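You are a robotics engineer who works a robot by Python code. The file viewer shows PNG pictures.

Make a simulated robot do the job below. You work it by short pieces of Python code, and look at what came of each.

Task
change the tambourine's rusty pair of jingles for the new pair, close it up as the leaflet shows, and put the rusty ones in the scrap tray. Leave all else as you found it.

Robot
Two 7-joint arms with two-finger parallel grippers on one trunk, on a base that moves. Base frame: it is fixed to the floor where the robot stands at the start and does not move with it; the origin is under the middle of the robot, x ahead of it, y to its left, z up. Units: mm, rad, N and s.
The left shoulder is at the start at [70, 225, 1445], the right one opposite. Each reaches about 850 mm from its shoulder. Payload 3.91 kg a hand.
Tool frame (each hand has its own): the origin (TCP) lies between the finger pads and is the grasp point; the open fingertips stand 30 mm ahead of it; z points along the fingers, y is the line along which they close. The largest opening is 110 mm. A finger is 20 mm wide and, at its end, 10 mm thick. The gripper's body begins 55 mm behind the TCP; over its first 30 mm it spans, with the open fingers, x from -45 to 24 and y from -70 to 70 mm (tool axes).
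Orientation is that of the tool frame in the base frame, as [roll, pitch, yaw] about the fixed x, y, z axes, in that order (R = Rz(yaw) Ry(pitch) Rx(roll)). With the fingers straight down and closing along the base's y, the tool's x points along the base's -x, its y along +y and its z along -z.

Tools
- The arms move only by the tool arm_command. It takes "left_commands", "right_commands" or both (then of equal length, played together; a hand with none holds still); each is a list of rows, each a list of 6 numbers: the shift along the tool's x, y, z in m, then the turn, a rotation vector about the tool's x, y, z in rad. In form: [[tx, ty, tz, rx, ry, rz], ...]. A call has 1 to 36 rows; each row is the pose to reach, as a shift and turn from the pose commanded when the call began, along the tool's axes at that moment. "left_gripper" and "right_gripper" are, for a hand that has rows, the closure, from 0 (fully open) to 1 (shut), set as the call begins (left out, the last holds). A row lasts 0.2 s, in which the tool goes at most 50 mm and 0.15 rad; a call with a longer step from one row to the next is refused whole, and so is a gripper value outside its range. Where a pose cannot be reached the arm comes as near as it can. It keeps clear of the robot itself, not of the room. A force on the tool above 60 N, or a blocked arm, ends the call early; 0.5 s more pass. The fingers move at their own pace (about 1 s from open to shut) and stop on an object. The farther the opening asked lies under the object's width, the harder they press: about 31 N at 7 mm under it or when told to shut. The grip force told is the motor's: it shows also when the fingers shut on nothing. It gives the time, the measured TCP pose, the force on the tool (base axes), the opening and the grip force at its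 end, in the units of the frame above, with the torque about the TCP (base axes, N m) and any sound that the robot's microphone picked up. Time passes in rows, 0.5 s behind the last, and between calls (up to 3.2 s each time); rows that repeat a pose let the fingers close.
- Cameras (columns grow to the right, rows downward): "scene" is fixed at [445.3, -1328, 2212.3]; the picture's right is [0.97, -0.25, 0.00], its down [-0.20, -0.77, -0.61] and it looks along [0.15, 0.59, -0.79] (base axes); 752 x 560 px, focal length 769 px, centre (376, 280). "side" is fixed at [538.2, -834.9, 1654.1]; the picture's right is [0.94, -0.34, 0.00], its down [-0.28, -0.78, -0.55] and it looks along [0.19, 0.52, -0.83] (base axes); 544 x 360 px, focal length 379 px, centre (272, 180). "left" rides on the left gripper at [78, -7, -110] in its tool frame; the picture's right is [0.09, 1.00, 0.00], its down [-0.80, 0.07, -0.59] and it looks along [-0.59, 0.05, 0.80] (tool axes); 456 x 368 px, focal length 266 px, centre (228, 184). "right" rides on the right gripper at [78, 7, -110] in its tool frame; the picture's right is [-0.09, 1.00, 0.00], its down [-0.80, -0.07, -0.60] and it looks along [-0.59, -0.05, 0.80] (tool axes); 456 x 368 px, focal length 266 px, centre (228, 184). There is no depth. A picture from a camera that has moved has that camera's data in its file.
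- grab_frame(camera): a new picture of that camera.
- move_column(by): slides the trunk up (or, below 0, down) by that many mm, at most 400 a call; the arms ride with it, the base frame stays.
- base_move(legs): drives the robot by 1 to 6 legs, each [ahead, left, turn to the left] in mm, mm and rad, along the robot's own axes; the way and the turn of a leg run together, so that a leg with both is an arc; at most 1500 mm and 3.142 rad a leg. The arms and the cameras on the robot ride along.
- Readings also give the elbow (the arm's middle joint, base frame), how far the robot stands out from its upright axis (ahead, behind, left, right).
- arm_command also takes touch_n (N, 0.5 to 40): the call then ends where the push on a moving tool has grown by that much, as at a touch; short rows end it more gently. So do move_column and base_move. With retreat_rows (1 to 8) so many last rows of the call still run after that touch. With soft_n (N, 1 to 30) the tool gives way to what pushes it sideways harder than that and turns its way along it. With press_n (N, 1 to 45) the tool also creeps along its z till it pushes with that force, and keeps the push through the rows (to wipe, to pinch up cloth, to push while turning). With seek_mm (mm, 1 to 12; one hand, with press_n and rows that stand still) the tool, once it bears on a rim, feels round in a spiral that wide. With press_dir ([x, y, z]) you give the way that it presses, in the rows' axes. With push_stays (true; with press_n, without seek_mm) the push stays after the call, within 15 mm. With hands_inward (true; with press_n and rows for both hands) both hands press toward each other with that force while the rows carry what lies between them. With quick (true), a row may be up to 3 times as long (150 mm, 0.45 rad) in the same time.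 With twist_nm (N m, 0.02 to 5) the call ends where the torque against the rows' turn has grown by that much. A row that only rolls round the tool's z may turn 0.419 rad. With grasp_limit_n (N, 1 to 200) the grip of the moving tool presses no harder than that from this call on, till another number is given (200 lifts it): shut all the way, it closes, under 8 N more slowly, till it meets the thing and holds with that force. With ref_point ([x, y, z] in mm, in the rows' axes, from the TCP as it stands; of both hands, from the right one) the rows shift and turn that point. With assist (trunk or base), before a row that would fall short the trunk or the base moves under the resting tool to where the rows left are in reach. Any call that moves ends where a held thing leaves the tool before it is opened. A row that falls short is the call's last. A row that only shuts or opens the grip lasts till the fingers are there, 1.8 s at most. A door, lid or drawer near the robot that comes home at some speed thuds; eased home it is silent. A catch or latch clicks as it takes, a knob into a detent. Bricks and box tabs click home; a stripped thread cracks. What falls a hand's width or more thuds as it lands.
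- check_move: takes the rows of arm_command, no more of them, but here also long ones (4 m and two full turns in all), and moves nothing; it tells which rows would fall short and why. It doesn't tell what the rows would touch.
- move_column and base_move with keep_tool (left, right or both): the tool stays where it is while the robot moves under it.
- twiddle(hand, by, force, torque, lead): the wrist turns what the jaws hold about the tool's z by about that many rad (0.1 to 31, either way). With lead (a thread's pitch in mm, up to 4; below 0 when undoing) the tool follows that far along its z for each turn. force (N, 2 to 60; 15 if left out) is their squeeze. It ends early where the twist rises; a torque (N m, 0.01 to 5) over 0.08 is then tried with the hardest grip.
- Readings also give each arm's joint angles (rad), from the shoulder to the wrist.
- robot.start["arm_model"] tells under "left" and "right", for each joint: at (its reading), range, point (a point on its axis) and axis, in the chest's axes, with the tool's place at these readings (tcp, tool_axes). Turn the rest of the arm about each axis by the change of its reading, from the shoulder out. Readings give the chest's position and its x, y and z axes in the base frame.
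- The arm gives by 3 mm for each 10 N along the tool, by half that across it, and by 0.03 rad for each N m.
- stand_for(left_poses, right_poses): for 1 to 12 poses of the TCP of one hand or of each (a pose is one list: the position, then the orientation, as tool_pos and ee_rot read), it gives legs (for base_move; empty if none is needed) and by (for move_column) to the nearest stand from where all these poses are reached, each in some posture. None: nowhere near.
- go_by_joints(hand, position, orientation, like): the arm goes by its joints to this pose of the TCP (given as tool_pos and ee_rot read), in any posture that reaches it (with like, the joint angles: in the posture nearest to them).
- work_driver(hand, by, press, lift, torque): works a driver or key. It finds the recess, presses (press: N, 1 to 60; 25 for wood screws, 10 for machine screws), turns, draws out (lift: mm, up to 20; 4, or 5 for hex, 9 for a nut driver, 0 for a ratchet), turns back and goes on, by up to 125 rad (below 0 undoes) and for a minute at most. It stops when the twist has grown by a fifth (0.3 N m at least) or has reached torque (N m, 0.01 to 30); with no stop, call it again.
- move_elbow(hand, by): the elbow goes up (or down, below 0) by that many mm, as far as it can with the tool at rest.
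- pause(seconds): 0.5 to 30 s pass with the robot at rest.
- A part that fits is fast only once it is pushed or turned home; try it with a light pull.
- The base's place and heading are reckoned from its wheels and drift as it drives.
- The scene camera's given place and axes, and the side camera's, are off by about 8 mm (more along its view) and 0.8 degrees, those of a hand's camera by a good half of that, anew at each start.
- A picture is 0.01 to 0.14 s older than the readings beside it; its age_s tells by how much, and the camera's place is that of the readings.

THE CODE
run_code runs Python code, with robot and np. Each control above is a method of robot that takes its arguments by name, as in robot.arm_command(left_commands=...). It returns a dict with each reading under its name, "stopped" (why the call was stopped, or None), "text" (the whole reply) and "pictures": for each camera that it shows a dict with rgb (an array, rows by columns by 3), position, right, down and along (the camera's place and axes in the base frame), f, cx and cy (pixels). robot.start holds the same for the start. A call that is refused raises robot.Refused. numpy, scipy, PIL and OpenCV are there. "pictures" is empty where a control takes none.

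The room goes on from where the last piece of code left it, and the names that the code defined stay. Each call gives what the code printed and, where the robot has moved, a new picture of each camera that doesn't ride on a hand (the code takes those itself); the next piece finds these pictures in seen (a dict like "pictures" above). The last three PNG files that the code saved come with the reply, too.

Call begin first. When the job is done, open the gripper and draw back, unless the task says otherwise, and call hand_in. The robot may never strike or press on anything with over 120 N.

Request:
begin()

```text
The code runs in /workdir/runs/start0.
time: 0.0
left_tool_pos: [437.8, 68.7, 993.9]
left_ee_rot: [3.141, -0.002, -3.141]
left_ft_force: [-0.1, -0.6, -0.1]
left_moment: [-0.04, 0.0, 0.03]
left_width: 110.1
left_gripper_force: 0.0
left_joint angles: [0.056, -0.023, -0.407, 1.672, 0.007, -1.73, 0.4]
left_elbow: [105.9, 211.3, 1146.9]
right_tool_pos: [455.6, -340.5, 984.4]
right_ee_rot: [3.14, -0.003, 3.141]
right_ft_force: [-0.5, -0.6, -0.4]
right_moment: [0.02, -0.03, 0.0]
right_width: 109.9
right_gripper_force: 0.0
right_joint angles: [0.059, 0.049, 0.216, 1.637, 0.262, -1.709, -0.476]
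right_elbow: [106.2, -241.3, 1147.8]
trunk travel left (down, up): [-940.0, 0.0]
robot x, y, heading: [2.5, 0.0, 0.003]
stands out: [505.0, 265.0, 283.0, 410.0]
chest position: [4.4, -1.0, 1444.4]
chest axes: [[1.0, 0.0, -0.003], [0.0, 1.0, 0.0008], [0.003, -0.0008, 1.0]]
at 0 s; pictures: scene, side
```

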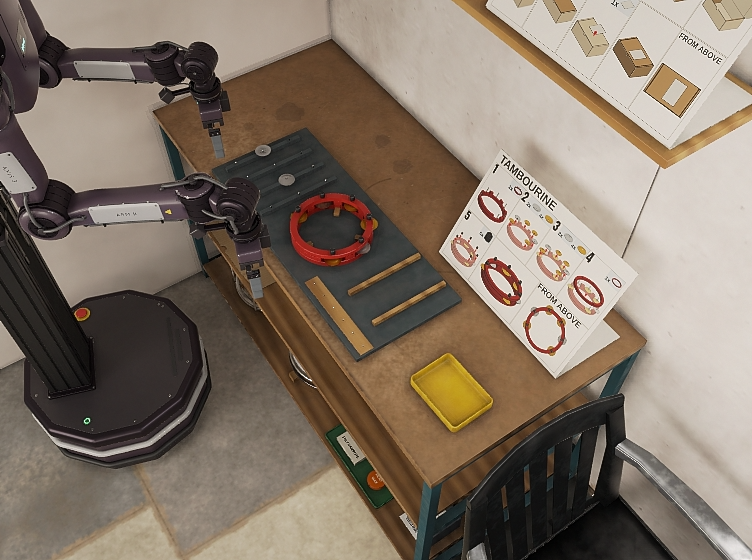

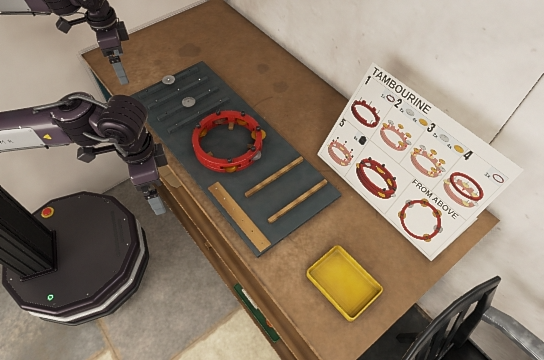

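```python
from PIL import Image
import cv2, json
def save(p, name, crop=None, s=2):
    im = p['rgb'] if isinstance(p, dict) else p
    if crop is not None:
        x0,y0,x1,y1 = crop
        im = im[y0:y1, x0:x1]
    im = cv2.resize(np.ascontiguousarray(im), None, fx=s, fy=s, interpolation=cv2.INTER_CUBIC)
    Image.fromarray(im).save(name)
st = robot.start
print(st.keys())
print(st['arm_model'])
sc = st['pictures']['scene']
save(sc,'a.png',(430,140,650,390),5)
L = robot.grab_frame(camera='left'); R = robot.grab_frame(camera='right')
print(L['text'])
print({k:v for k,v in L['pictures']['left'].items() if k!='rgb'})
save(np.hstack([L['pictures']['left']['rgb'],R['pictures']['right']['rgb']]),'b.png',s=2)
save(sc,'c.png',(200,110,480,370),4)
```

```text
dict_keys(['stopped', 'text', 'time', 'left_tool_pos', 'left_ee_rot', 'left_ft_force', 'left_moment', 'left_width', 'left_gripper_force', 'left_joint angles', 'left_elbow', 'right_tool_pos', 'right_ee_rot', 'right_ft_force', 'right_moment', 'right_width', 'right_gripper_force', 'right_joint angles', 'right_elbow', 'trunk travel left (down, up)', 'robot x, y, heading', 'stands out', 'chest position', 'chest axes', 'pictures', 'arm_model'])
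{'left': {'at': [0.05672, -0.02234, -0.40631, 1.67133, 0.0075, -1.73049, 0.39916], 'range': [[-1.15192, 2.96706], [-0.40143, 2.56563], [-2.56563, 2.56563], [0.03491, 2.51327], [-1.46608, 1.46608], [-2.00713, 2.00713], [-3.00197, 3.00197]], 'point': [[65.6, 156.2, 0.3], [65.6, 226.2, 0.2], [71.0, 224.1, -89.6], [101.8, 211.3, -297.9], [363.0, 98.7, -270.9], [431.2, 70.0, -258.7], [431.5, 69.9, -313.7]], 'axis': [[0.0, -1.0, 0.0008], [0.9982, 0.0, 0.0597], [-0.0597, 0.0231, 0.998], [-0.3957, -0.9184, -0.0024], [-0.1514, 0.0627, 0.9865], [-0.3888, -0.9213, -0.0011], [-0.0049, 0.0009, 1.0]], 'slides': [False, False, False, False, False, False, False], 'tcp': [432.1, 69.8, -448.7], 'tool_axes': [[-1.0, 0.0001, -0.0049], [0.0001, 1.0, -0.0009], [0.0049, -0.0009, -1.0]]}, 'right': {'at': [0.05899, 0.04869, 0.21572, 1.63764, 0.2611, -1.7085, -0.477], 'range': [[-1.15192, 2.96706], [-0.40143, 2.56563], [-2.56563, 2.56563], [0.03491, 2.51327], [-1.46608, 1.46608], [-2.00713, 2.00713], [-3.00197, 3.00197]], 'point': [[65.6, -153.8, 0.5], [65.6, -223.8, 0.6], [71.2, -228.3, -89.1], [103.7, -243.0, -297.1], [382.1, -304.0, -277.6], [448.0, -338.1, -266.9], [448.3, -338.2, -321.9]], 'axis': [[0.0, -1.0, 0.0008], [-0.9981, 0.0, -0.0621], [0.062, -0.0496, -0.9968], [-0.2165, -0.9756, 0.0351], [0.127, -0.0637, -0.9899], [-0.459, -0.8884, -0.0017], [0.005, -0.0007, -1.0]], 'slides': [False, False, False, False, False, False, False], 'tcp': [449.0, -338.3, -456.9], 'tool_axes': [[-1.0, 0.0, -0.005], [0.0, 1.0, -0.0007], [0.005, -0.0007, -1.0]]}}
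taken
{'position': array([ 360.5,   62.1, 1103.4]), 'right': array([-8.760e-02,  9.961e-01, -4.000e-04]), 'down': array([0.8013, 0.0707, 0.594 ]), 'along': array([ 0.5919,  0.0517, -0.8045]), 'f': 265.9, 'cx': 228.0, 'cy': 184.0, 'age_s': 0.037}
at 0 s; pictures: a.png, b.png, c.png
```

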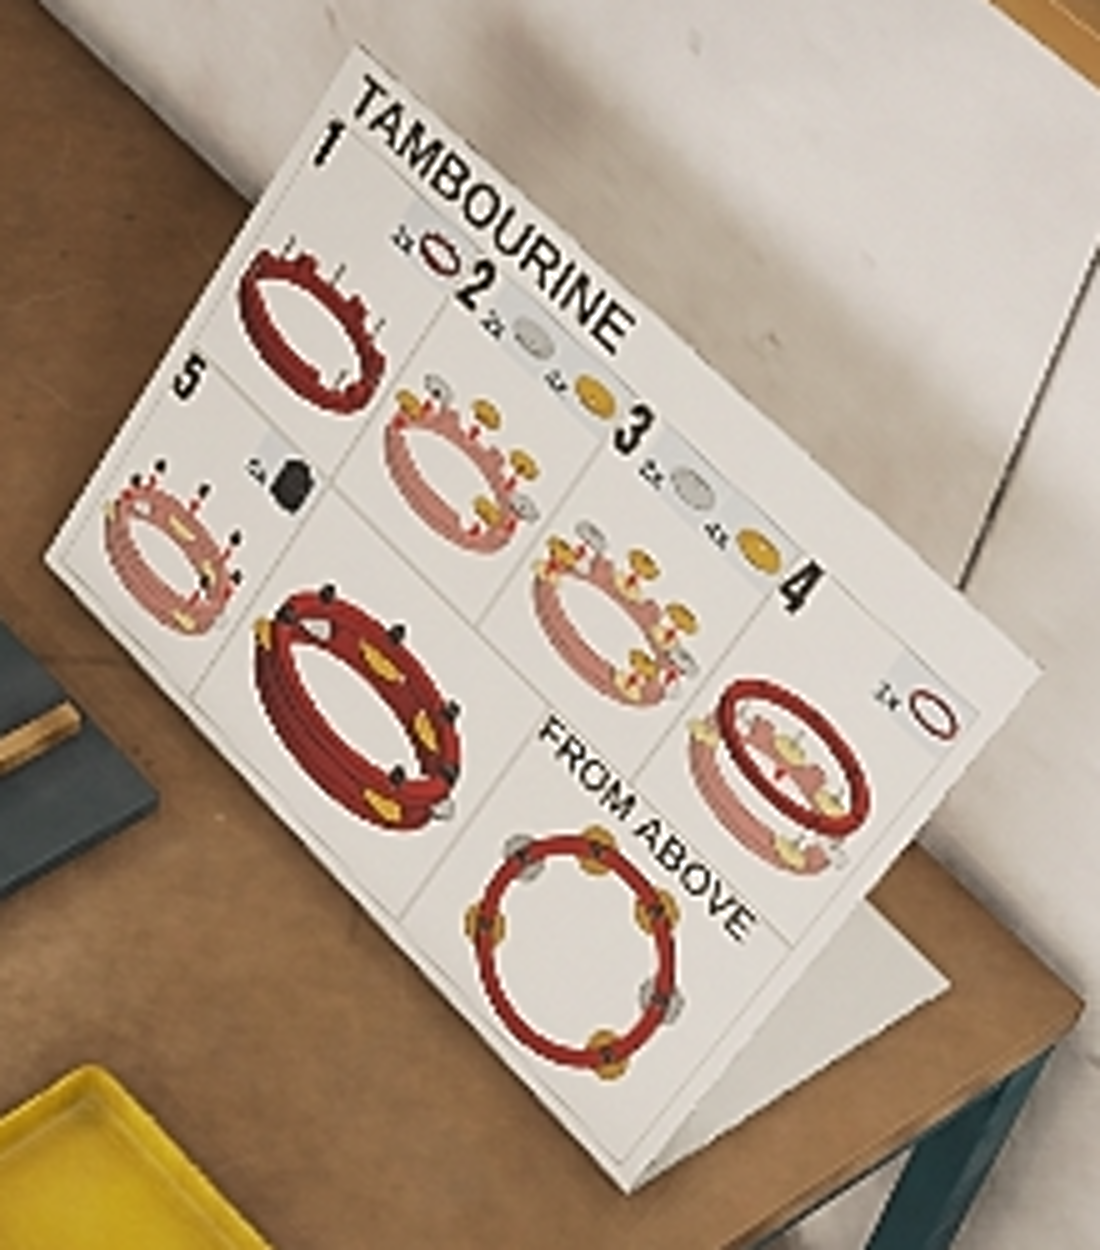

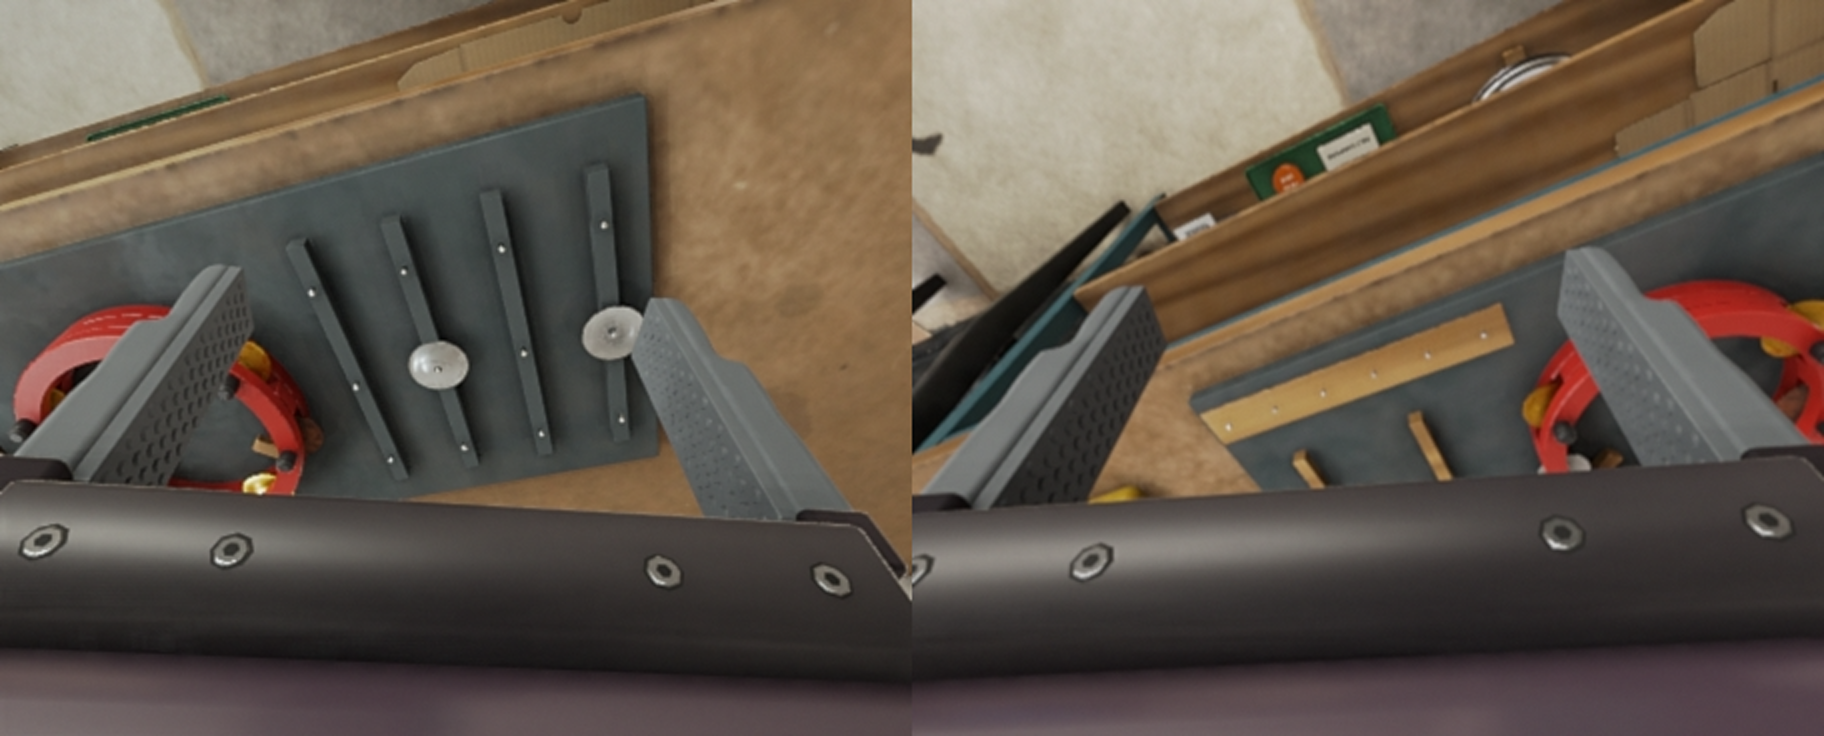

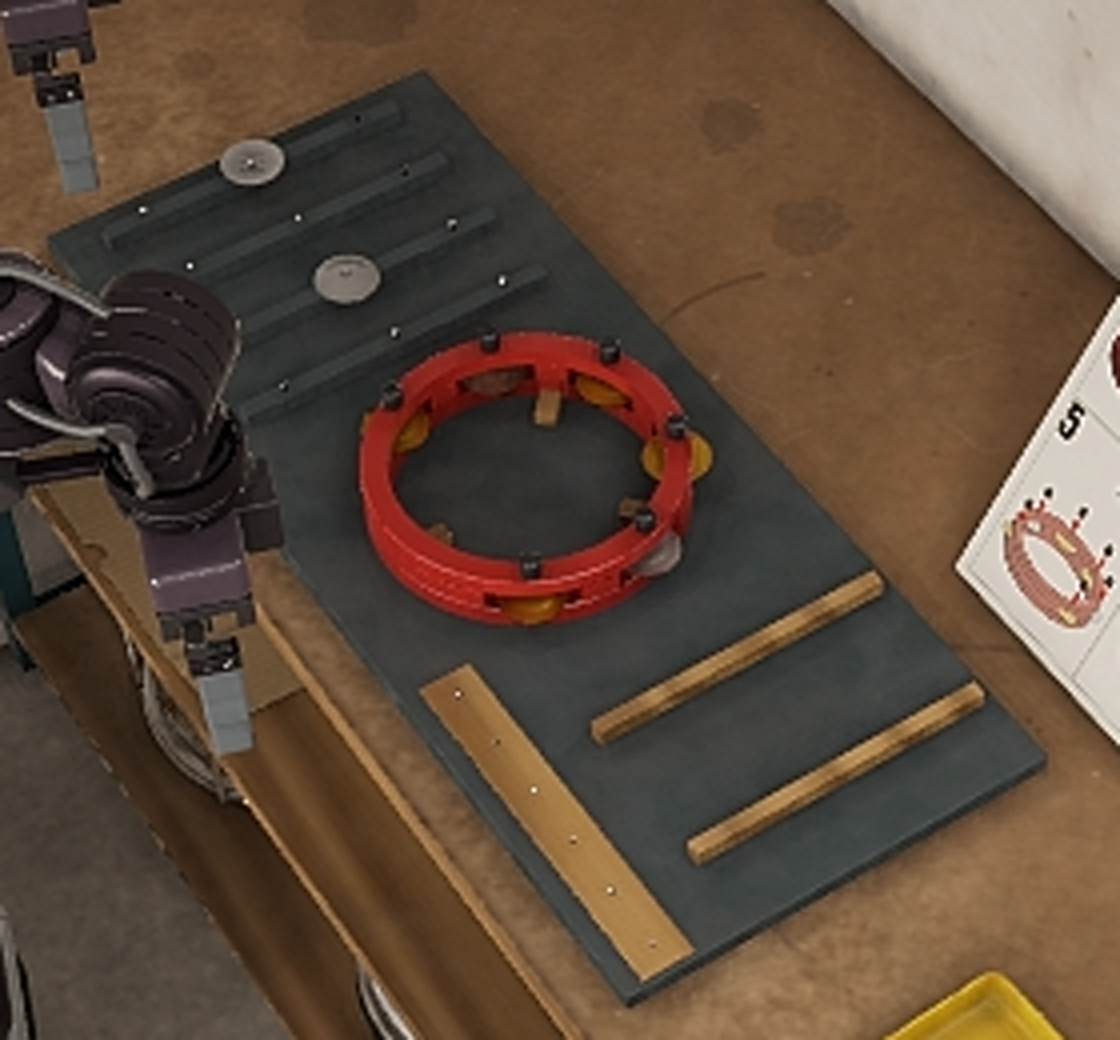

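```python
from scipy.spatial.transform import Rotation as Rot
def ray(p,u,v):
    d = np.array(p['along'])+np.array(p['right'])*(u-p['cx'])/p['f']+np.array(p['down'])*(v-p['cy'])/p['f']
    return np.array(p['position'],float), d/np.linalg.norm(d)
def tri(obs):
    A=np.zeros((3,3));b=np.zeros(3)
    for p,u,v in obs:
        o,d=ray(p,u,v);M=np.eye(3)-np.outer(d,d);A+=M;b+=M@o
    X=np.linalg.solve(A,b)
    res=[np.linalg.norm(np.cross(X-ray(p,u,v)[0],ray(p,u,v)[1])) for p,u,v in obs]
    return X.round(1),np.round(res,1)
def onz(p,u,v,z):
    o,d=ray(p,u,v);return o+d*(z-o[2])/d[2]
def proj(p,X):
    q=np.array(X,float)-p['position'];z=q@p['along']
    return np.array([p['cx']+p['f']*(q@p['right'])/z,p['cy']+p['f']*(q@p['down'])/z])
sd=st['pictures']['side']; l0=L['pictures']['left']; r0=R['pictures']['right']
print('j1',tri([(sc,200+252/4,110+162/4),(sd,168,79),(l0,612/2,332/2)]))
print('j2',tri([(sc,200+347/4,110+278/4),(sd,189,102),(l0,438/2,366/2)]))
print('strip end',tri([(sc,200+458/4,110+693/4),(r0,(1483-912)/2,336/2)]))
print('strip end2',tri([(sc,200+652/4,110+944/4),(r0,(1228-912)/2,427/2)]))
print('mat corner',tri([(sc,200+50/4,110+238/4),(l0,643/2,96/2)]))
print('mat corner',tri([(sc,200+425/4,110+70/4),(l0,658/2,455/2)]))
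for n,a,b in [('leaf TL',(501,149),(369,62)),('leaf TR',(638,274),(523,169)),('leaf BR',(556,378),(431,261)),('leaf BL',(439,252),(317,154)),('tray',(452,392),(345,283)),('tableFR',(431,486),None),('matR',(461,301),(341,196))]:
    if b: print(n,tri([(sc,*a),(sd,*b)]))
```

```text
j1 (array([535.5, 179.6, 820.9]), array([12.6, 10.1,  4.6]))
j2 (array([577.7,  70. , 810.2]), array([13. , 12. ,  2.2]))
strip end (array([ 569.3, -272.8,  819.8]), array([8.1, 8.1]))
strip end2 (array([ 637.3, -455.5,  810.6]), array([6.1, 6.1]))
mat corner (array([396.7, 152.6, 828. ]), array([1.4, 1.4]))
mat corner (array([656.3, 254.9, 810.8]), array([9.8, 9.8]))
leaf TL (array([1034. , -170.4, 1025. ]), array([11.3, 11.3]))
leaf TR (array([1141.7, -592.9, 1063.4]), array([10.3, 10.3]))
leaf BR (array([ 995.1, -647.5,  837.9]), array([8.5, 8.5]))
leaf BL (array([ 840.9, -328.2,  914.1]), array([8., 8.]))
tray (array([ 773.3, -640.7,  875.8]), array([3.9, 3.9]))
matR (array([ 851.4, -451.8,  896.5]), array([6.8, 6.8]))
at 0 s; pictures: none, as the robot has not moved
```

```python
import time
S={'r':st}
def upd(r):
    if 'left_tool_pos' in r: S['r']=r
    return r
def pose(h):
    r=S['r'];return np.array(r[h+'_tool_pos'],float),Rot.from_euler('xyz',r[h+'_ee_rot']).as_matrix()
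def Rd(yaw=0,tilt=0,roll=0):
    # fingers down; yaw about base z; tilt>0 tips fingers forward (away from camera side)
    return (Rot.from_euler('z',yaw)*Rot.from_euler('y',-tilt)*Rot.from_euler('x',roll)).as_matrix()@np.diag([-1.,1,-1])
def rows_to(h,p1,R1=None,step=35,rstep=0.12,nmin=1,frm=None):
    p0,R0=pose(h) if frm is None else frm
    if R1 is None:R1=R0
    d=R0.T@(np.array(p1,float)-p0); w=Rot.from_matrix(R0.T@R1).as_rotvec()
    n=max(nmin,int(np.ceil(np.linalg.norm(d)/step)),int(np.ceil(np.linalg.norm(w)/rstep)))
    return [list(np.r_[d/1000*k/n,w*k/n]) for k in range(1,n+1)]
def brief(r,h):
    print(h,'t',r.get('time'),'pos',r[h+'_tool_pos'],'rot',r[h+'_ee_rot'],'F',r[h+'_ft_force'],'M',r[h+'_moment'],'w',r[h+'_width'],'g',r[h+'_gripper_force'],'stop',r['stopped'])
    for l in r['text'].split('\n'):
        k=l.split(':')[0]
        if not (k.startswith('left_') or k.startswith('right_') or k in('time','trunk travel left (down, up)','robot x, y, heading','stands out','chest position','chest axes')): print('   >',l)
def mv(h,p1,R1=None,grip=None,step=35,rstep=0.12,hold=0,quiet=False,**kw):
    rows=rows_to(h,p1,R1,step,rstep)
    rows+= [rows[-1]]*hold
    assert len(rows)<=36,len(rows)
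    a={h+'_commands':rows}
    if grip is not None:a[h+'_gripper']=grip
    r=upd(robot.arm_command(**a,**kw))
    if not quiet or r['stopped']: brief(r,h)
    return r
def chk(h,p1,R1=None):
    r=robot.check_move(**{h+'_commands':rows_to(h,p1,R1)});print(r['text']);return r
PICS=[]
def pic(h):
    p=robot.grab_frame(camera=h)['pictures'][h]
    if h in('left','right'):
        p['tool']=pose(h);p['h']=h
    p['id']=len(PICS);PICS.append(p);return p
r=upd(robot.move_column(by=-150,keep_tool='both'));print(r['text'])
chk('right',[620,-130,880],Rd(0))
chk('left',[620,-130,880],Rd(0))
print(robot.stand_for(right_poses=[[750,-480,1080,*Rot.from_matrix(Rd(0.3,0.5)).as_euler('xyz')]])['text'])
```

```text
time: 0.7
left_tool_pos: [437.8, 68.4, 994.4]
left_ee_rot: [3.139, -0.002, -3.141]
left_ft_force: [0.6, -0.3, 0.3]
left_moment: [-0.01, -0.03, 0.0]
left_width: 110.1
left_gripper_force: 0.1
left_joint angles: [0.058, -0.023, -0.407, 1.67, 0.007, -1.733, 0.4]
left_elbow: [109.7, 211.2, 1146.9]
right_tool_pos: [456.0, -340.1, 984.4]
right_ee_rot: [3.14, -0.003, 3.141]
right_ft_force: [0.0, 0.1, 0.6]
right_moment: [0.0, 0.01, 0.04]
right_width: 109.9
right_gripper_force: 0.0
right_joint angles: [0.061, 0.049, 0.215, 1.635, 0.262, -1.71, -0.476]
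right_elbow: [105.6, -244.9, 1148.6]
right hand out of reach, approached as far as the arm can: row 1
trunk travel left (down, up): [-939.0, 1.0]
robot x, y, heading: [2.5, 0.0, 0.003]
stands out: [506.0, 265.0, 283.0, 410.0]
chest position: [4.4, -1.0, 1444.4]
chest axes: [[1.0, 0.0, -0.003], [0.0, 1.0, 0.0008], [0.003, -0.0008, 1.0]]
right hand would fall short: row 9 (row 9: the arm is stretched; short by 9.0 mm and 0.0 rad; the last pose is in reach with the trunk moved by -150.0 mm; with assist the robot looks for a place from which the rows are in reach)
left hand would fall short: row 6, 7, 8, 9 (row 6: the arm would meet the robot's body; short by 32.0 mm and 0.0 rad; no clear posture reaches the last pose from here; it does with the base 71.0 mm ahead and -71.0 to the left and the trunk moved by -150.0; with assist the robot looks for a place from which the rows are in reach)
legs: [[150.0, -75.0, 0.0]]
by: 0.0
at 1 s; pictures: scene, side
```

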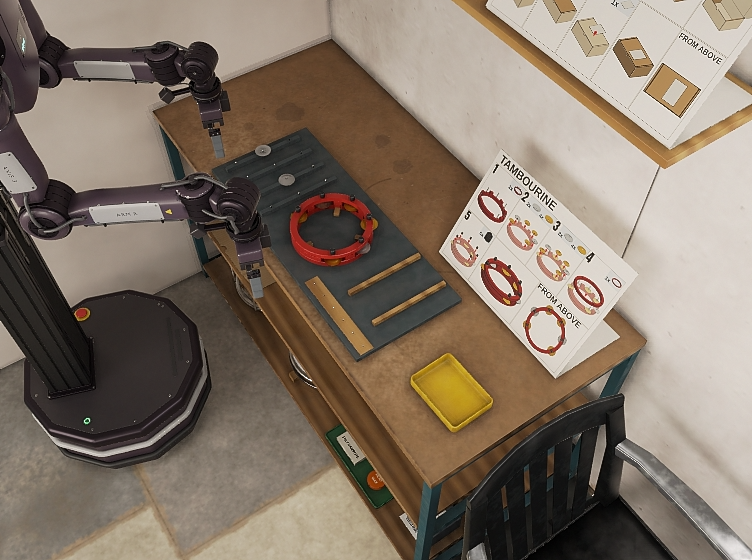

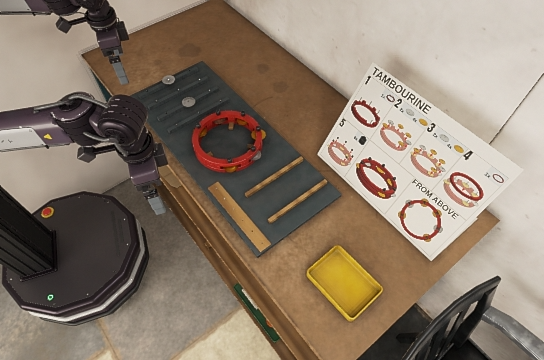

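```python
print(tri([(sc,431,486),(sd,376,376)]))
for z in (790,800,810):
    a=onz(r0,(1165-912)/2,347/2,z);b=onz(r0,(1800-912)/2,88/2,z);c=onz(l0,0,195/2,z);d=onz(l0,740/2,2,z)
    print(z,a.round(),b.round(),c.round(),d.round())
    e=d-a;print('heading',np.arctan2(-e[0],e[1]), 'dist',abs(a[0]*e[1]-a[1]*e[0])/np.linalg.norm(e[:2]))
    print(onz(sc,431,486,z).round(),onz(sc,153,110,z).round(),onz(sc,647,340,z).round(),onz(sc,331,40,z).round())
print('floor leg', onz(sc,207,275,0).round())
print('tamb',onz(sc,332,223,860).round(),onz(sd,228,135,860).round())
save(sc,'a.png',(0,230,450,560),2.5)
```

```text
(array([ 700.5, -826.8,  934.3]), array([30.7, 30.7]))
790 [ 571. -492.  790.] [ 443. -116.  790.] [ 488. -197.  790.] [360. 201. 790.]
heading 0.29663151654873504 dist 402.56034204991124
[ 696. -782.  790.] [261. 472. 790.] [1254. -578.  790.] [816. 666. 790.]
800 [ 565. -487.  800.] [ 441. -123.  800.] [ 484. -189.  800.] [360. 196. 800.]
heading 0.2920063057492788 dist 400.90934755476326
[ 694. -786.  800.] [263. 459. 800.] [1248. -584.  800.] [813. 652. 800.]
810 [ 559. -481.  810.] [ 439. -131.  810.] [ 480. -181.  810.] [360. 192. 810.]
heading 0.2872358663305695 dist 399.2770928828024
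[ 692. -789.  810.] [264. 446. 810.] [1243. -589.  810.] [811. 638. 810.]
floor leg [279. 496.   0.]
tamb [ 647. -131.  860.] [ 653. -157.  860.]
at 1 s; pictures: a.png
```

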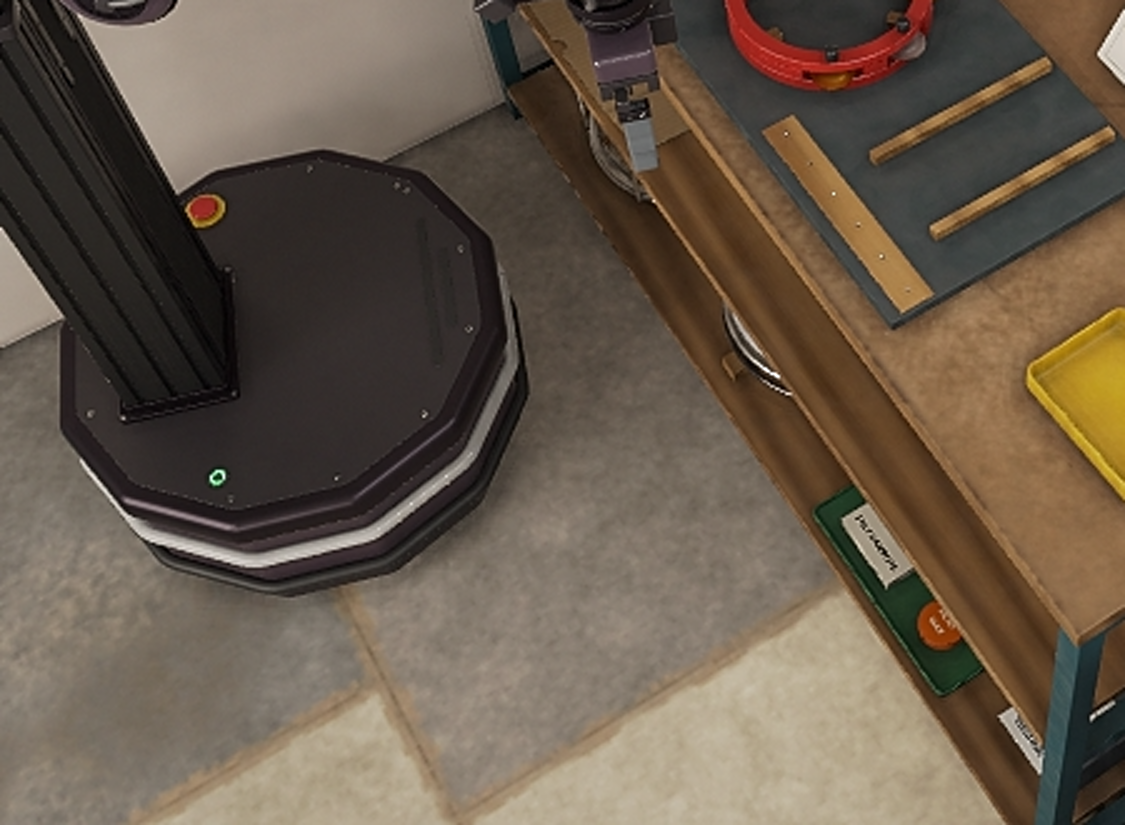

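```python
r=upd(robot.base_move(legs=[[0,0,0.332],[0,-325,0],[35,0,0]]));print(r['text'])
a=pic('left');b=pic('right')
save(np.hstack([a['rgb'],b['rgb']]),'b.png',s=2)
```

```text
time: 5.3
left_tool_pos: [534.1, -79.6, 991.9]
left_ee_rot: [3.14, -0.006, -2.797]
left_ft_force: [-0.2, 0.0, -0.4]
left_moment: [-0.02, -0.02, 0.0]
left_width: 110.1
left_gripper_force: 0.0
left_joint angles: [0.059, -0.023, -0.407, 1.669, 0.007, -1.731, 0.4]
left_elbow: [167.9, -59.4, 1142.6]
right_tool_pos: [688.4, -456.9, 983.5]
right_ee_rot: [3.139, -0.005, -2.795]
right_ft_force: [-0.1, -0.3, 0.5]
right_moment: [-0.01, 0.0, -0.02]
right_width: 109.9
right_gripper_force: 0.0
right_joint angles: [0.061, 0.049, 0.216, 1.637, 0.26, -1.71, -0.476]
right_elbow: [324.0, -484.6, 1148.1]
trunk travel left (down, up): [-940.0, 0.0]
robot x, y, heading: [142.6, -293.0, 0.35]
stands out: [508.0, 265.0, 283.0, 410.0]
chest position: [149.3, -290.1, 1444.4]
chest axes: [[0.9406, 0.3396, -0.0054], [-0.3396, 0.9406, 0.001], [0.0054, 0.0009, 1.0]]
at 5 s; pictures: scene, side, b.png
```

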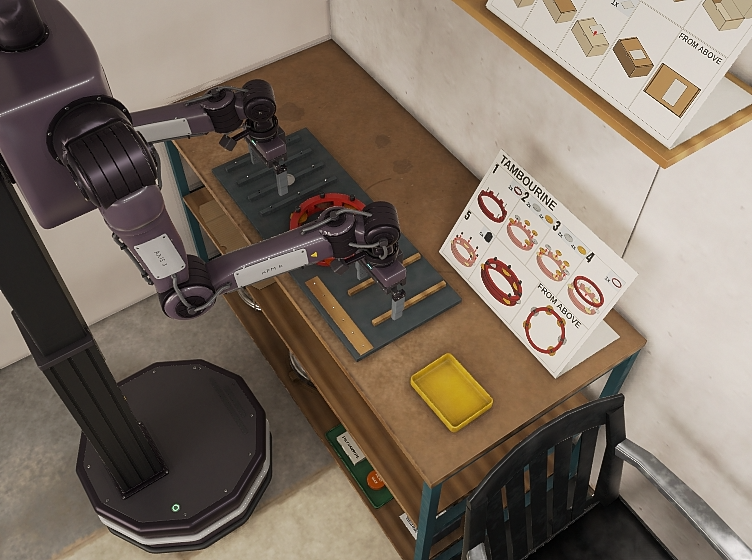

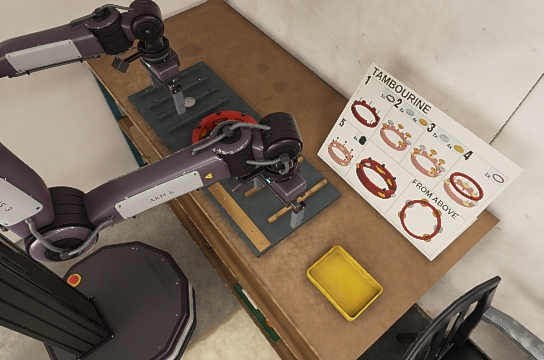

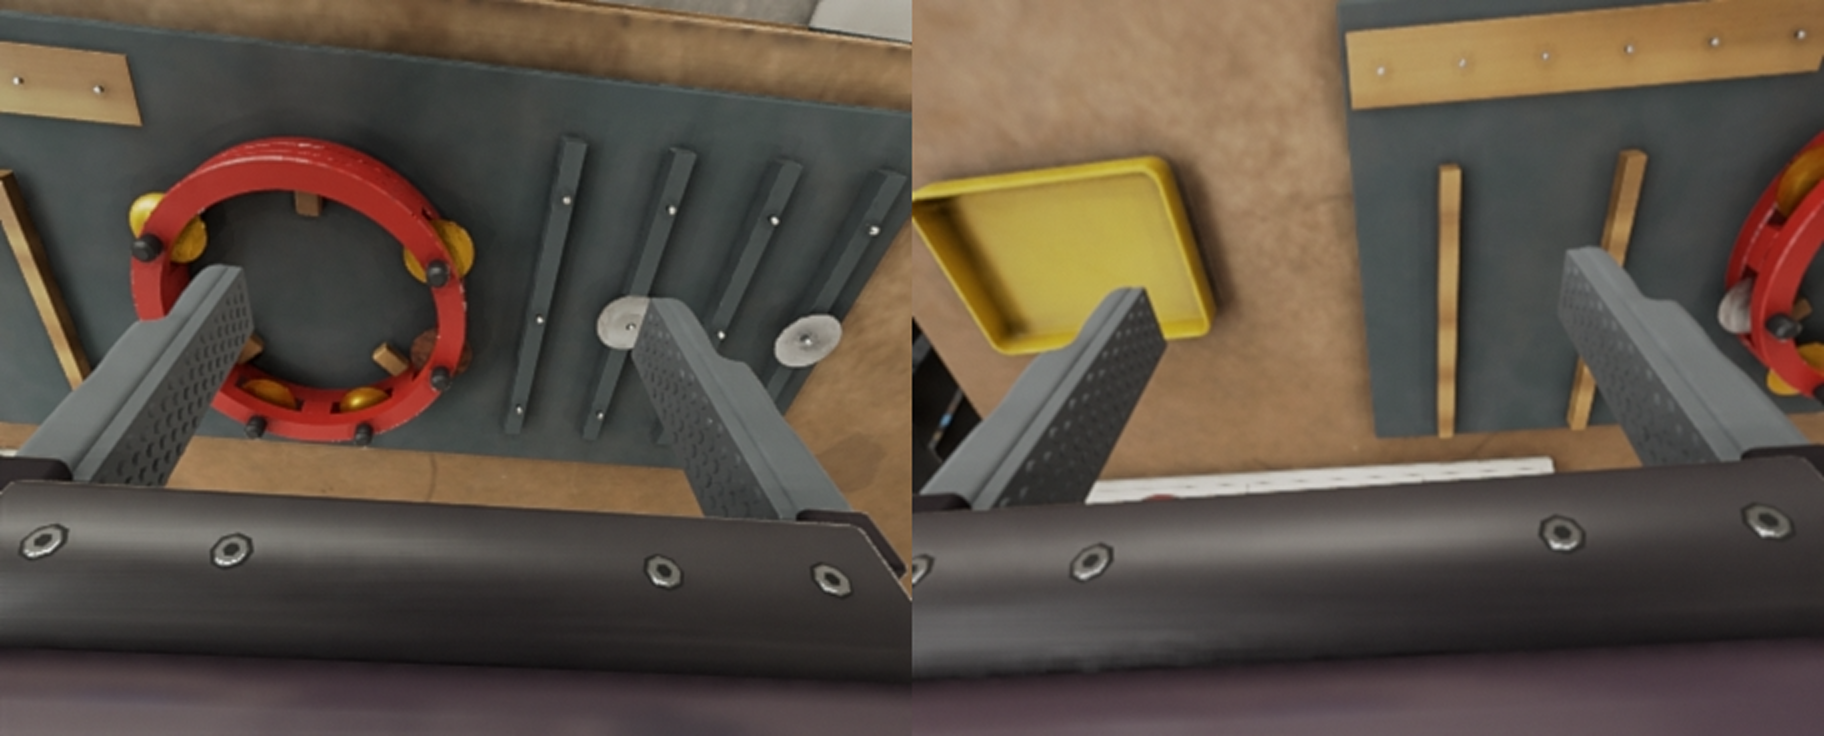

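```python
H=0.345;O=np.array([142.6,-293.0,0]);RW=Rot.from_euler('z',H).as_matrix()
def wp(u,v,z):return O+RW@np.array([u,v,z],float)
def tow(X):return RW.T@(np.array(X,float)-O)
def Rw(yaw=0,tilt=0,roll=0):return Rd(H+yaw,tilt,roll)
chk('right',wp(620,-420,1090),Rw(0,0.6))
r=mv('right',wp(620,-420,1090),Rw(0,0.6))
b=pic('right');save(b['rgb'][::-1,::-1],'b.png',s=3)
```

```text
every row is in reach
right t 7.8 pos [863.4, -478.4, 1096.7] rot [3.139, 0.604, -2.798] F [0.0, 0.8, -1.1] M [-0.01, -0.02, -0.02] w 109.9 g 0.0 stop None
   > right joints allow a turn about the tool's z of: [6.109, -4.363]
at 8 s; pictures: scene, side, b.png
```

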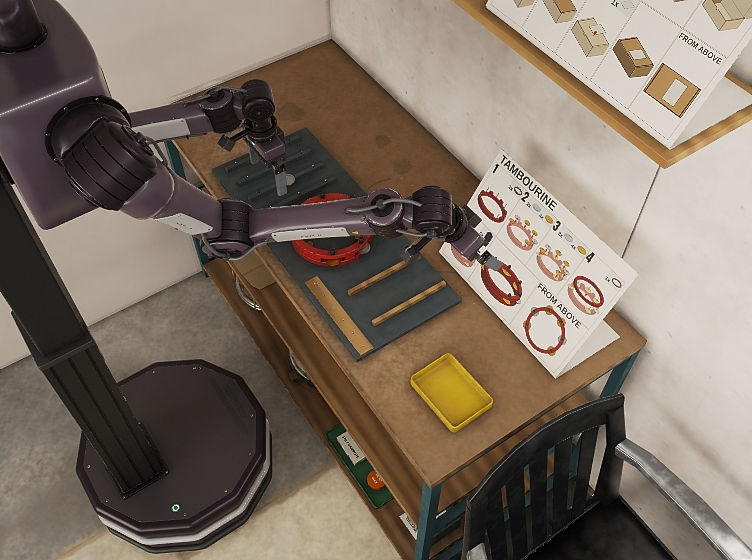

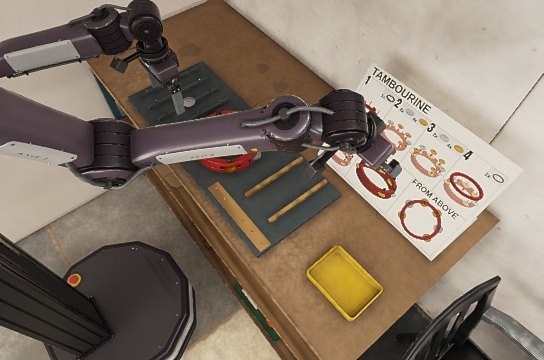

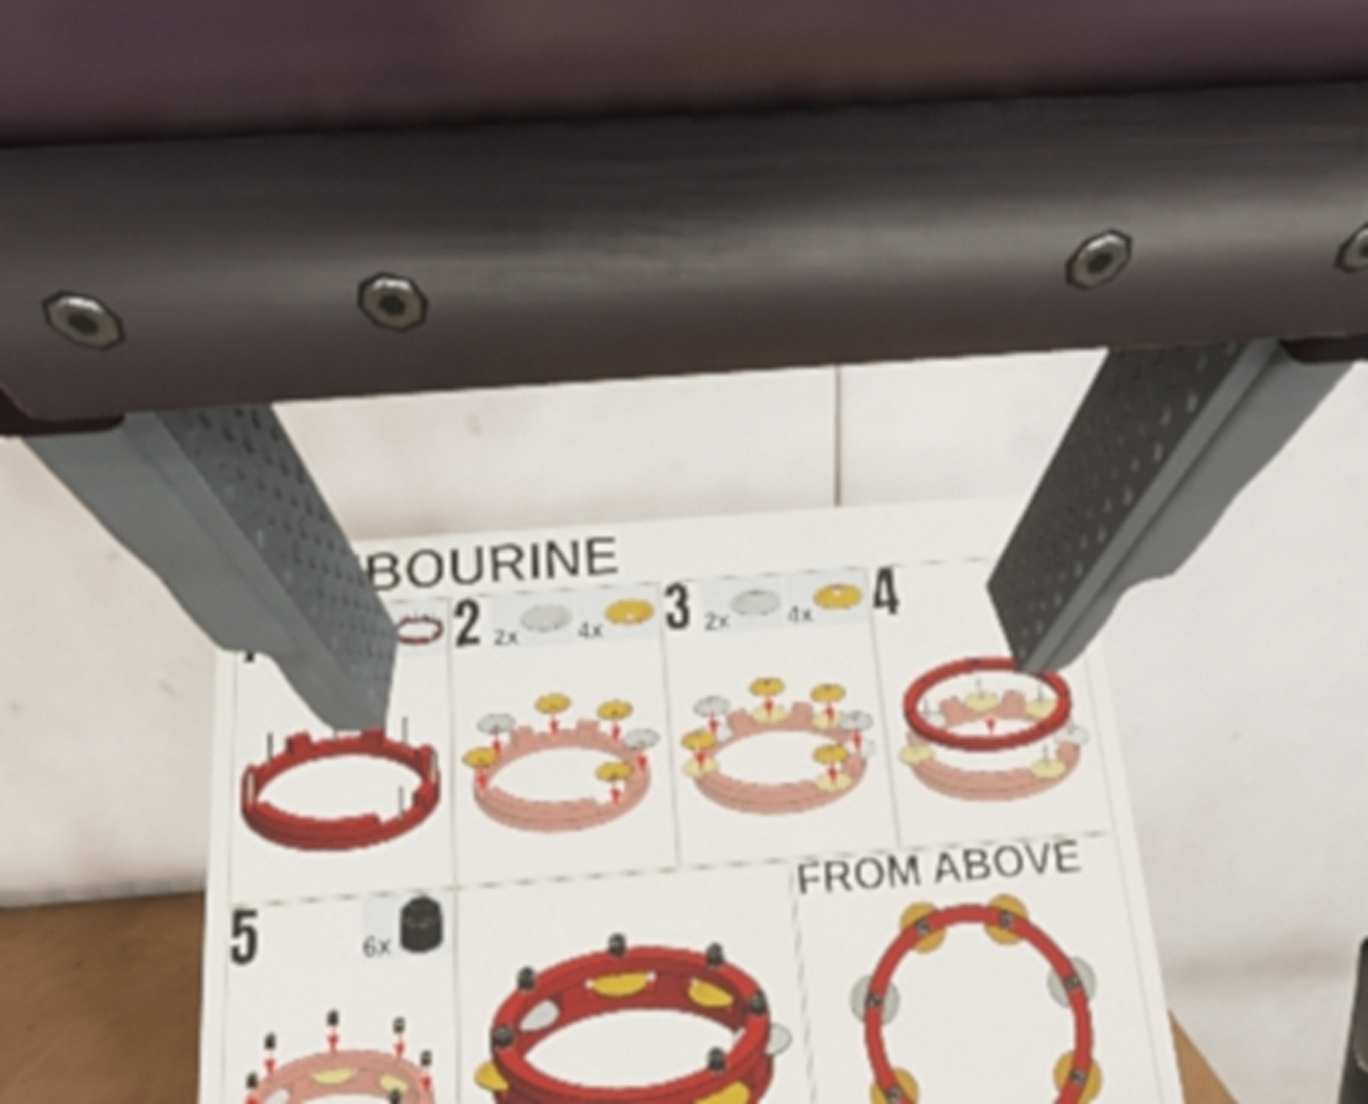

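```python
lf1=b
r=mv('right',wp(640,-420,1050),Rw(0,0.4))
lf2=pic('right');save(lf2['rgb'][::-1,::-1],'b.png',s=3)
```

```text
right t 8.7 pos [886.3, -472.0, 1047.5] rot [-3.141, 0.401, -2.796] F [0.2, -0.3, 0.0] M [-0.02, -0.05, -0.02] w 109.9 g 0.0 stop None
   > right joints allow a turn about the tool's z of: [5.934, -5.236]
at 9 s; pictures: scene, side, b.png
```

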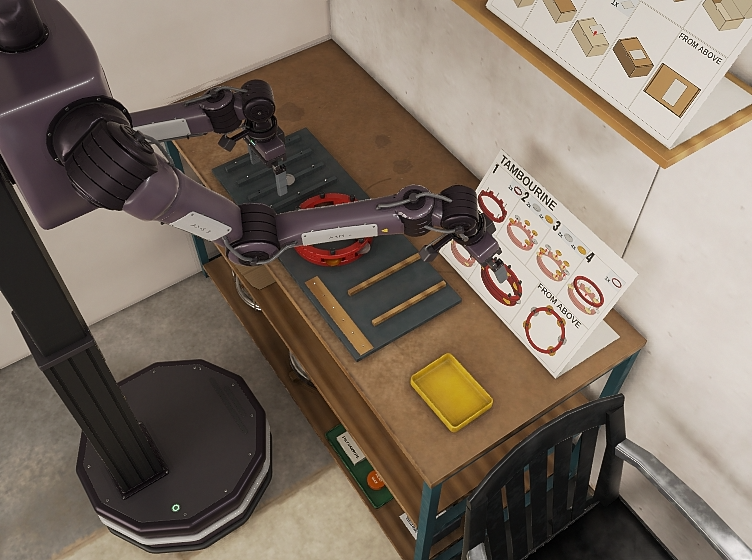

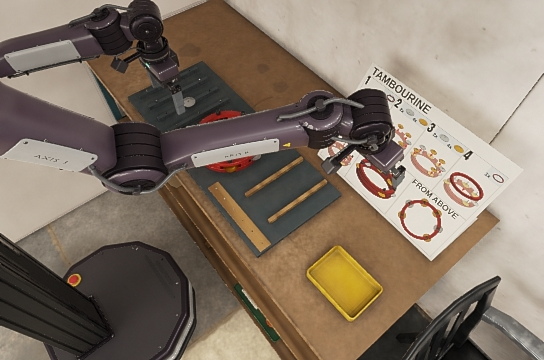

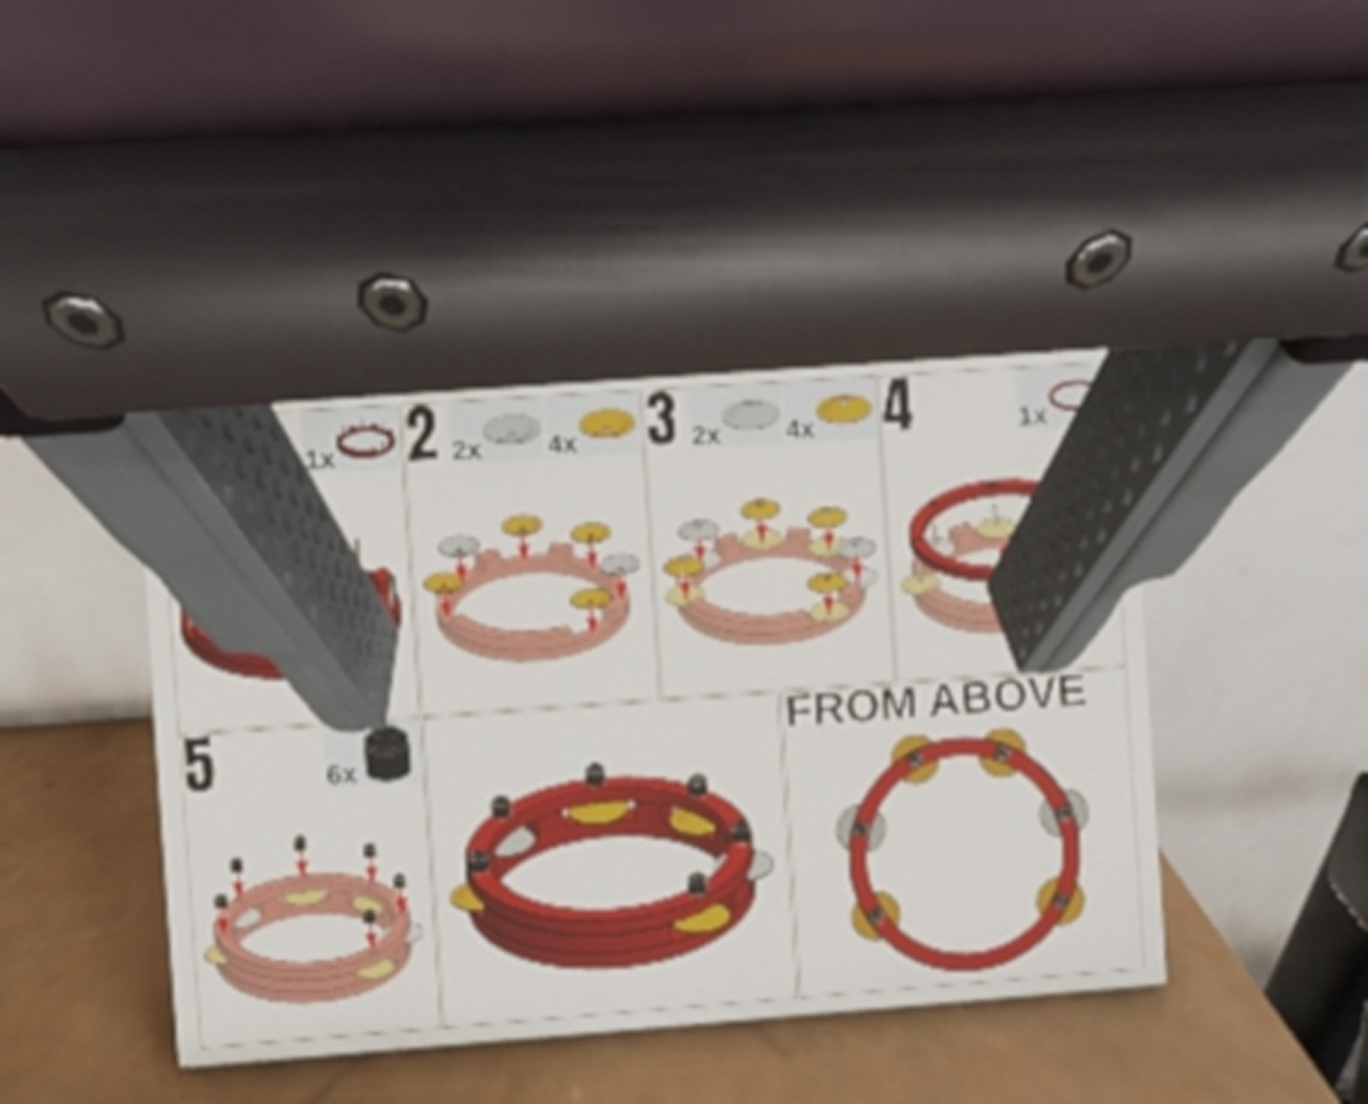

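```python
def fl(x,y,s=3):return 456-x/s-0.0,368-y/s-0.0
for n,a,b in [('2',(467,622),(422,433)),('3',(678,608),(661,418)),('cap',(421,925),(387,755)),('F',(808,878),(797,711)),('j',(837,597),(843,409))]:
    X,e=tri([(lf1,*fl(*a)),(lf2,*fl(*b))]);print(n,tow(X).round(),e)
for a in [(180,1066),(1166,983)]:print(tow(onz(lf2,*fl(*a),800)).round())
print(S['r']['text'])
```

```text
2 [ 769. -345. 1026.] [1.4 1.4]
3 [ 695. -420. 1055.] [0.3 0.3]
cap [ 769. -305.  888.] [2.2 2.2]
F [ 952. -515.  728.] [1.2 1.2]
j [ 751. -479. 1032.] [1.7 1.7]
[ 705. -222.  800.]
[ 698. -612.  800.]
time: 8.7
left_tool_pos: [532.6, -80.1, 993.1]
left_ee_rot: [3.138, -0.001, -2.797]
left_ft_force: [0.2, 0.3, -0.2]
left_moment: [-0.02, 0.01, -0.01]
left_width: 110.1
left_gripper_force: 0.1
left_joint angles: [0.056, -0.021, -0.407, 1.674, 0.007, -1.731, 0.4]
left_elbow: [167.4, -60.0, 1146.5]
right_tool_pos: [886.3, -472.0, 1047.5]
right_ee_rot: [-3.141, 0.401, -2.796]
right_ft_force: [0.2, -0.3, 0.0]
right_moment: [-0.02, -0.05, -0.02]
right_width: 109.9
right_gripper_force: 0.0
right_joint angles: [0.565, 0.049, 0.496, 1.175, 0.148, -1.335, -0.641]
right_elbow: [456.6, -443.2, 1200.0]
right joints allow a turn about the tool's z of: [5.934, -5.236]
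trunk travel left (down, up): [-940.0, 0.0]
robot x, y, heading: [142.5, -293.1, 0.349]
stands out: [661.0, 265.0, 283.0, 492.0]
chest position: [148.3, -291.6, 1445.0]
chest axes: [[0.9406, 0.3394, -0.0041], [-0.3394, 0.9406, 0.0012], [0.0043, 0.0003, 1.0]]
at 9 s; pictures: none, as the robot has not moved
```

```python
r=mv('right',wp(640,-320,1080),Rw(0,0.55),hold=1)
lf3=pic('right');save(lf3['rgb'][::-1,::-1],'b.png',s=3)
```

```text
right t 10.2 pos [854.1, -379.4, 1077.7] rot [-3.139, 0.545, -2.798] F [0.0, -1.0, -0.5] M [0.0, 0.02, 0.01] w 109.9 g 0.0 stop None
   > right joints allow a turn about the tool's z of: [0.524, -4.712]
at 10 s; pictures: scene, side, b.png
```

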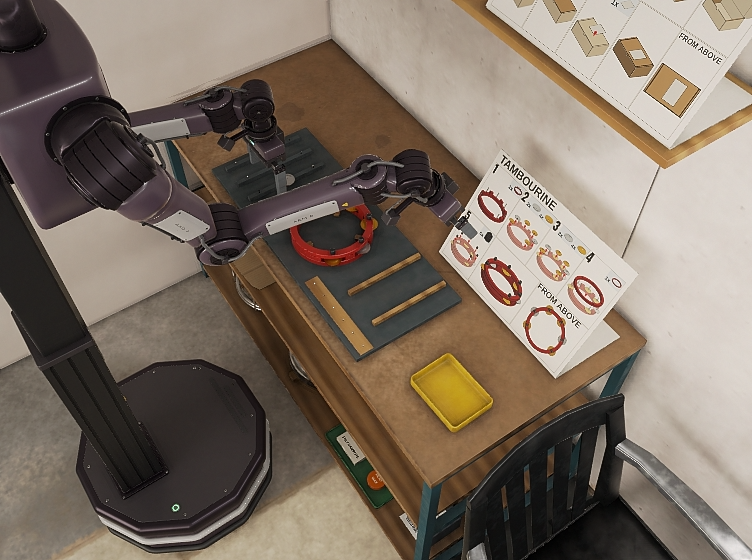

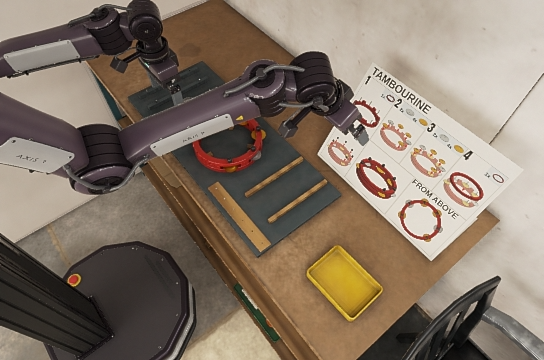

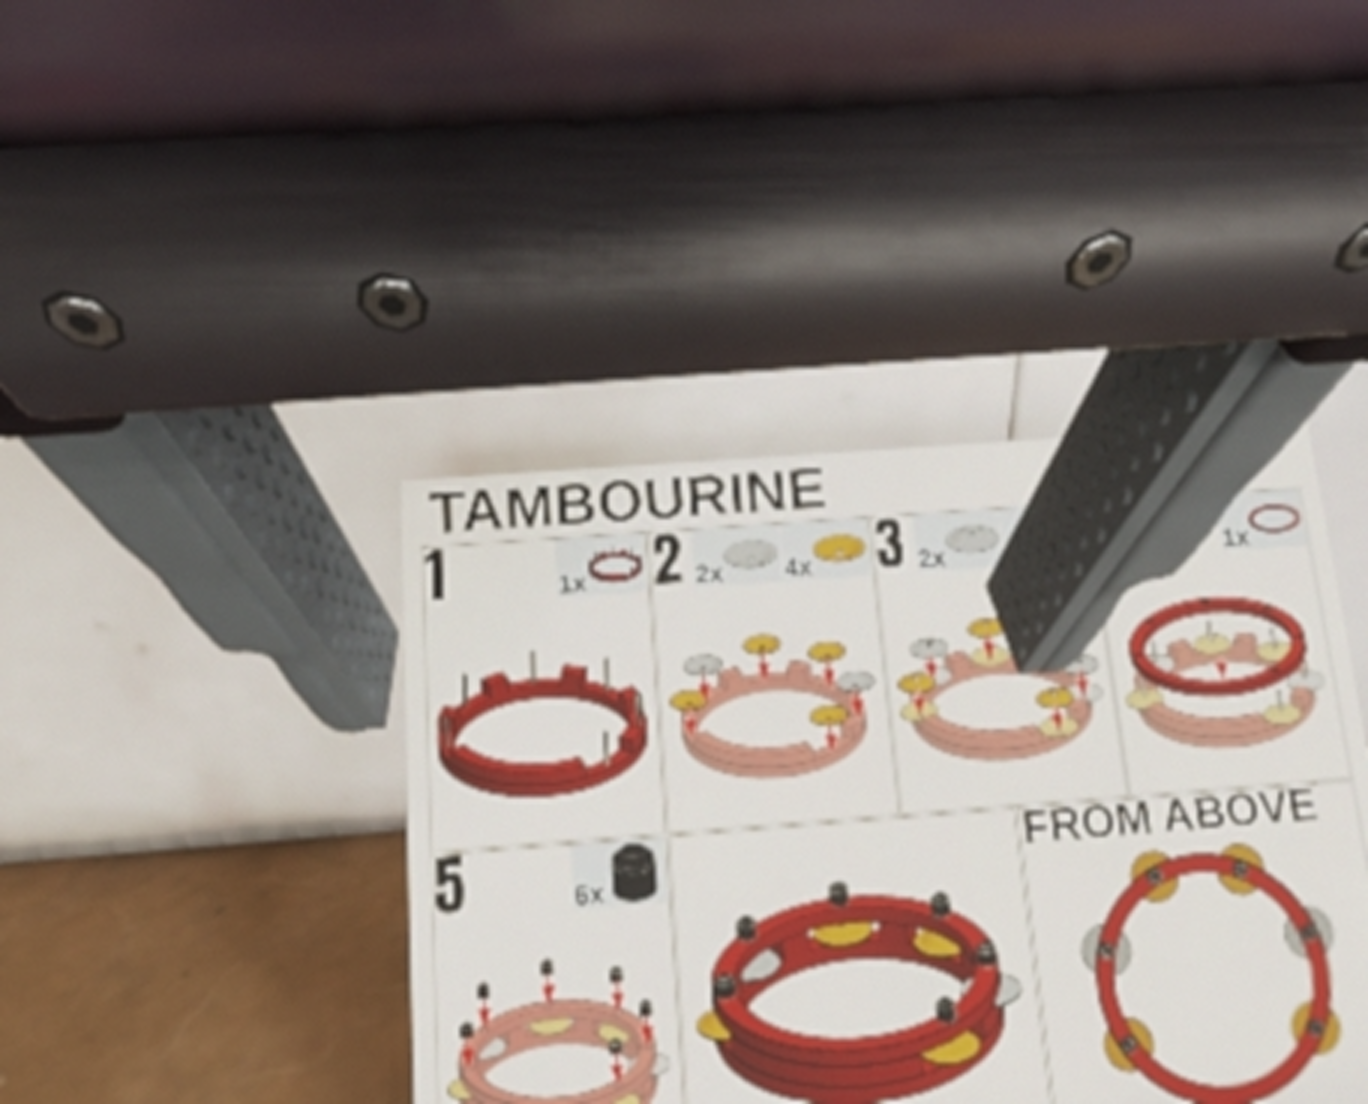

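```python
for n,a,b,c in [('2',(467,622),(422,433),(668,559)),('3',(678,608),(661,418),(890,543)),('cap',(421,925),(387,755),(634,872)),('F',(808,878),(797,711),(1033,826)),('j',(629,612),(606,423),(838,548))]:
    X,e=tri([(lf1,*fl(*a)),(lf2,*fl(*b)),(lf3,*fl(*c))]);print(n,tow(X).round(),e)
chk('right',wp(745,-425,1075),Rw(0,0.65))
```

```text
2 [ 842. -326.  996.] [2.  2.7 0.9]
3 [ 840. -426.  996.] [2.7 3.  0.6]
cap [ 778. -301.  880.] [2.1 2.2 0.1]
F [ 780. -476.  883.] [1.9 2.3 0.5]
j [ 842. -403.  995.] [2.4 2.9 0.7]
every row is in reach
at 10 s; pictures: scene, side
```

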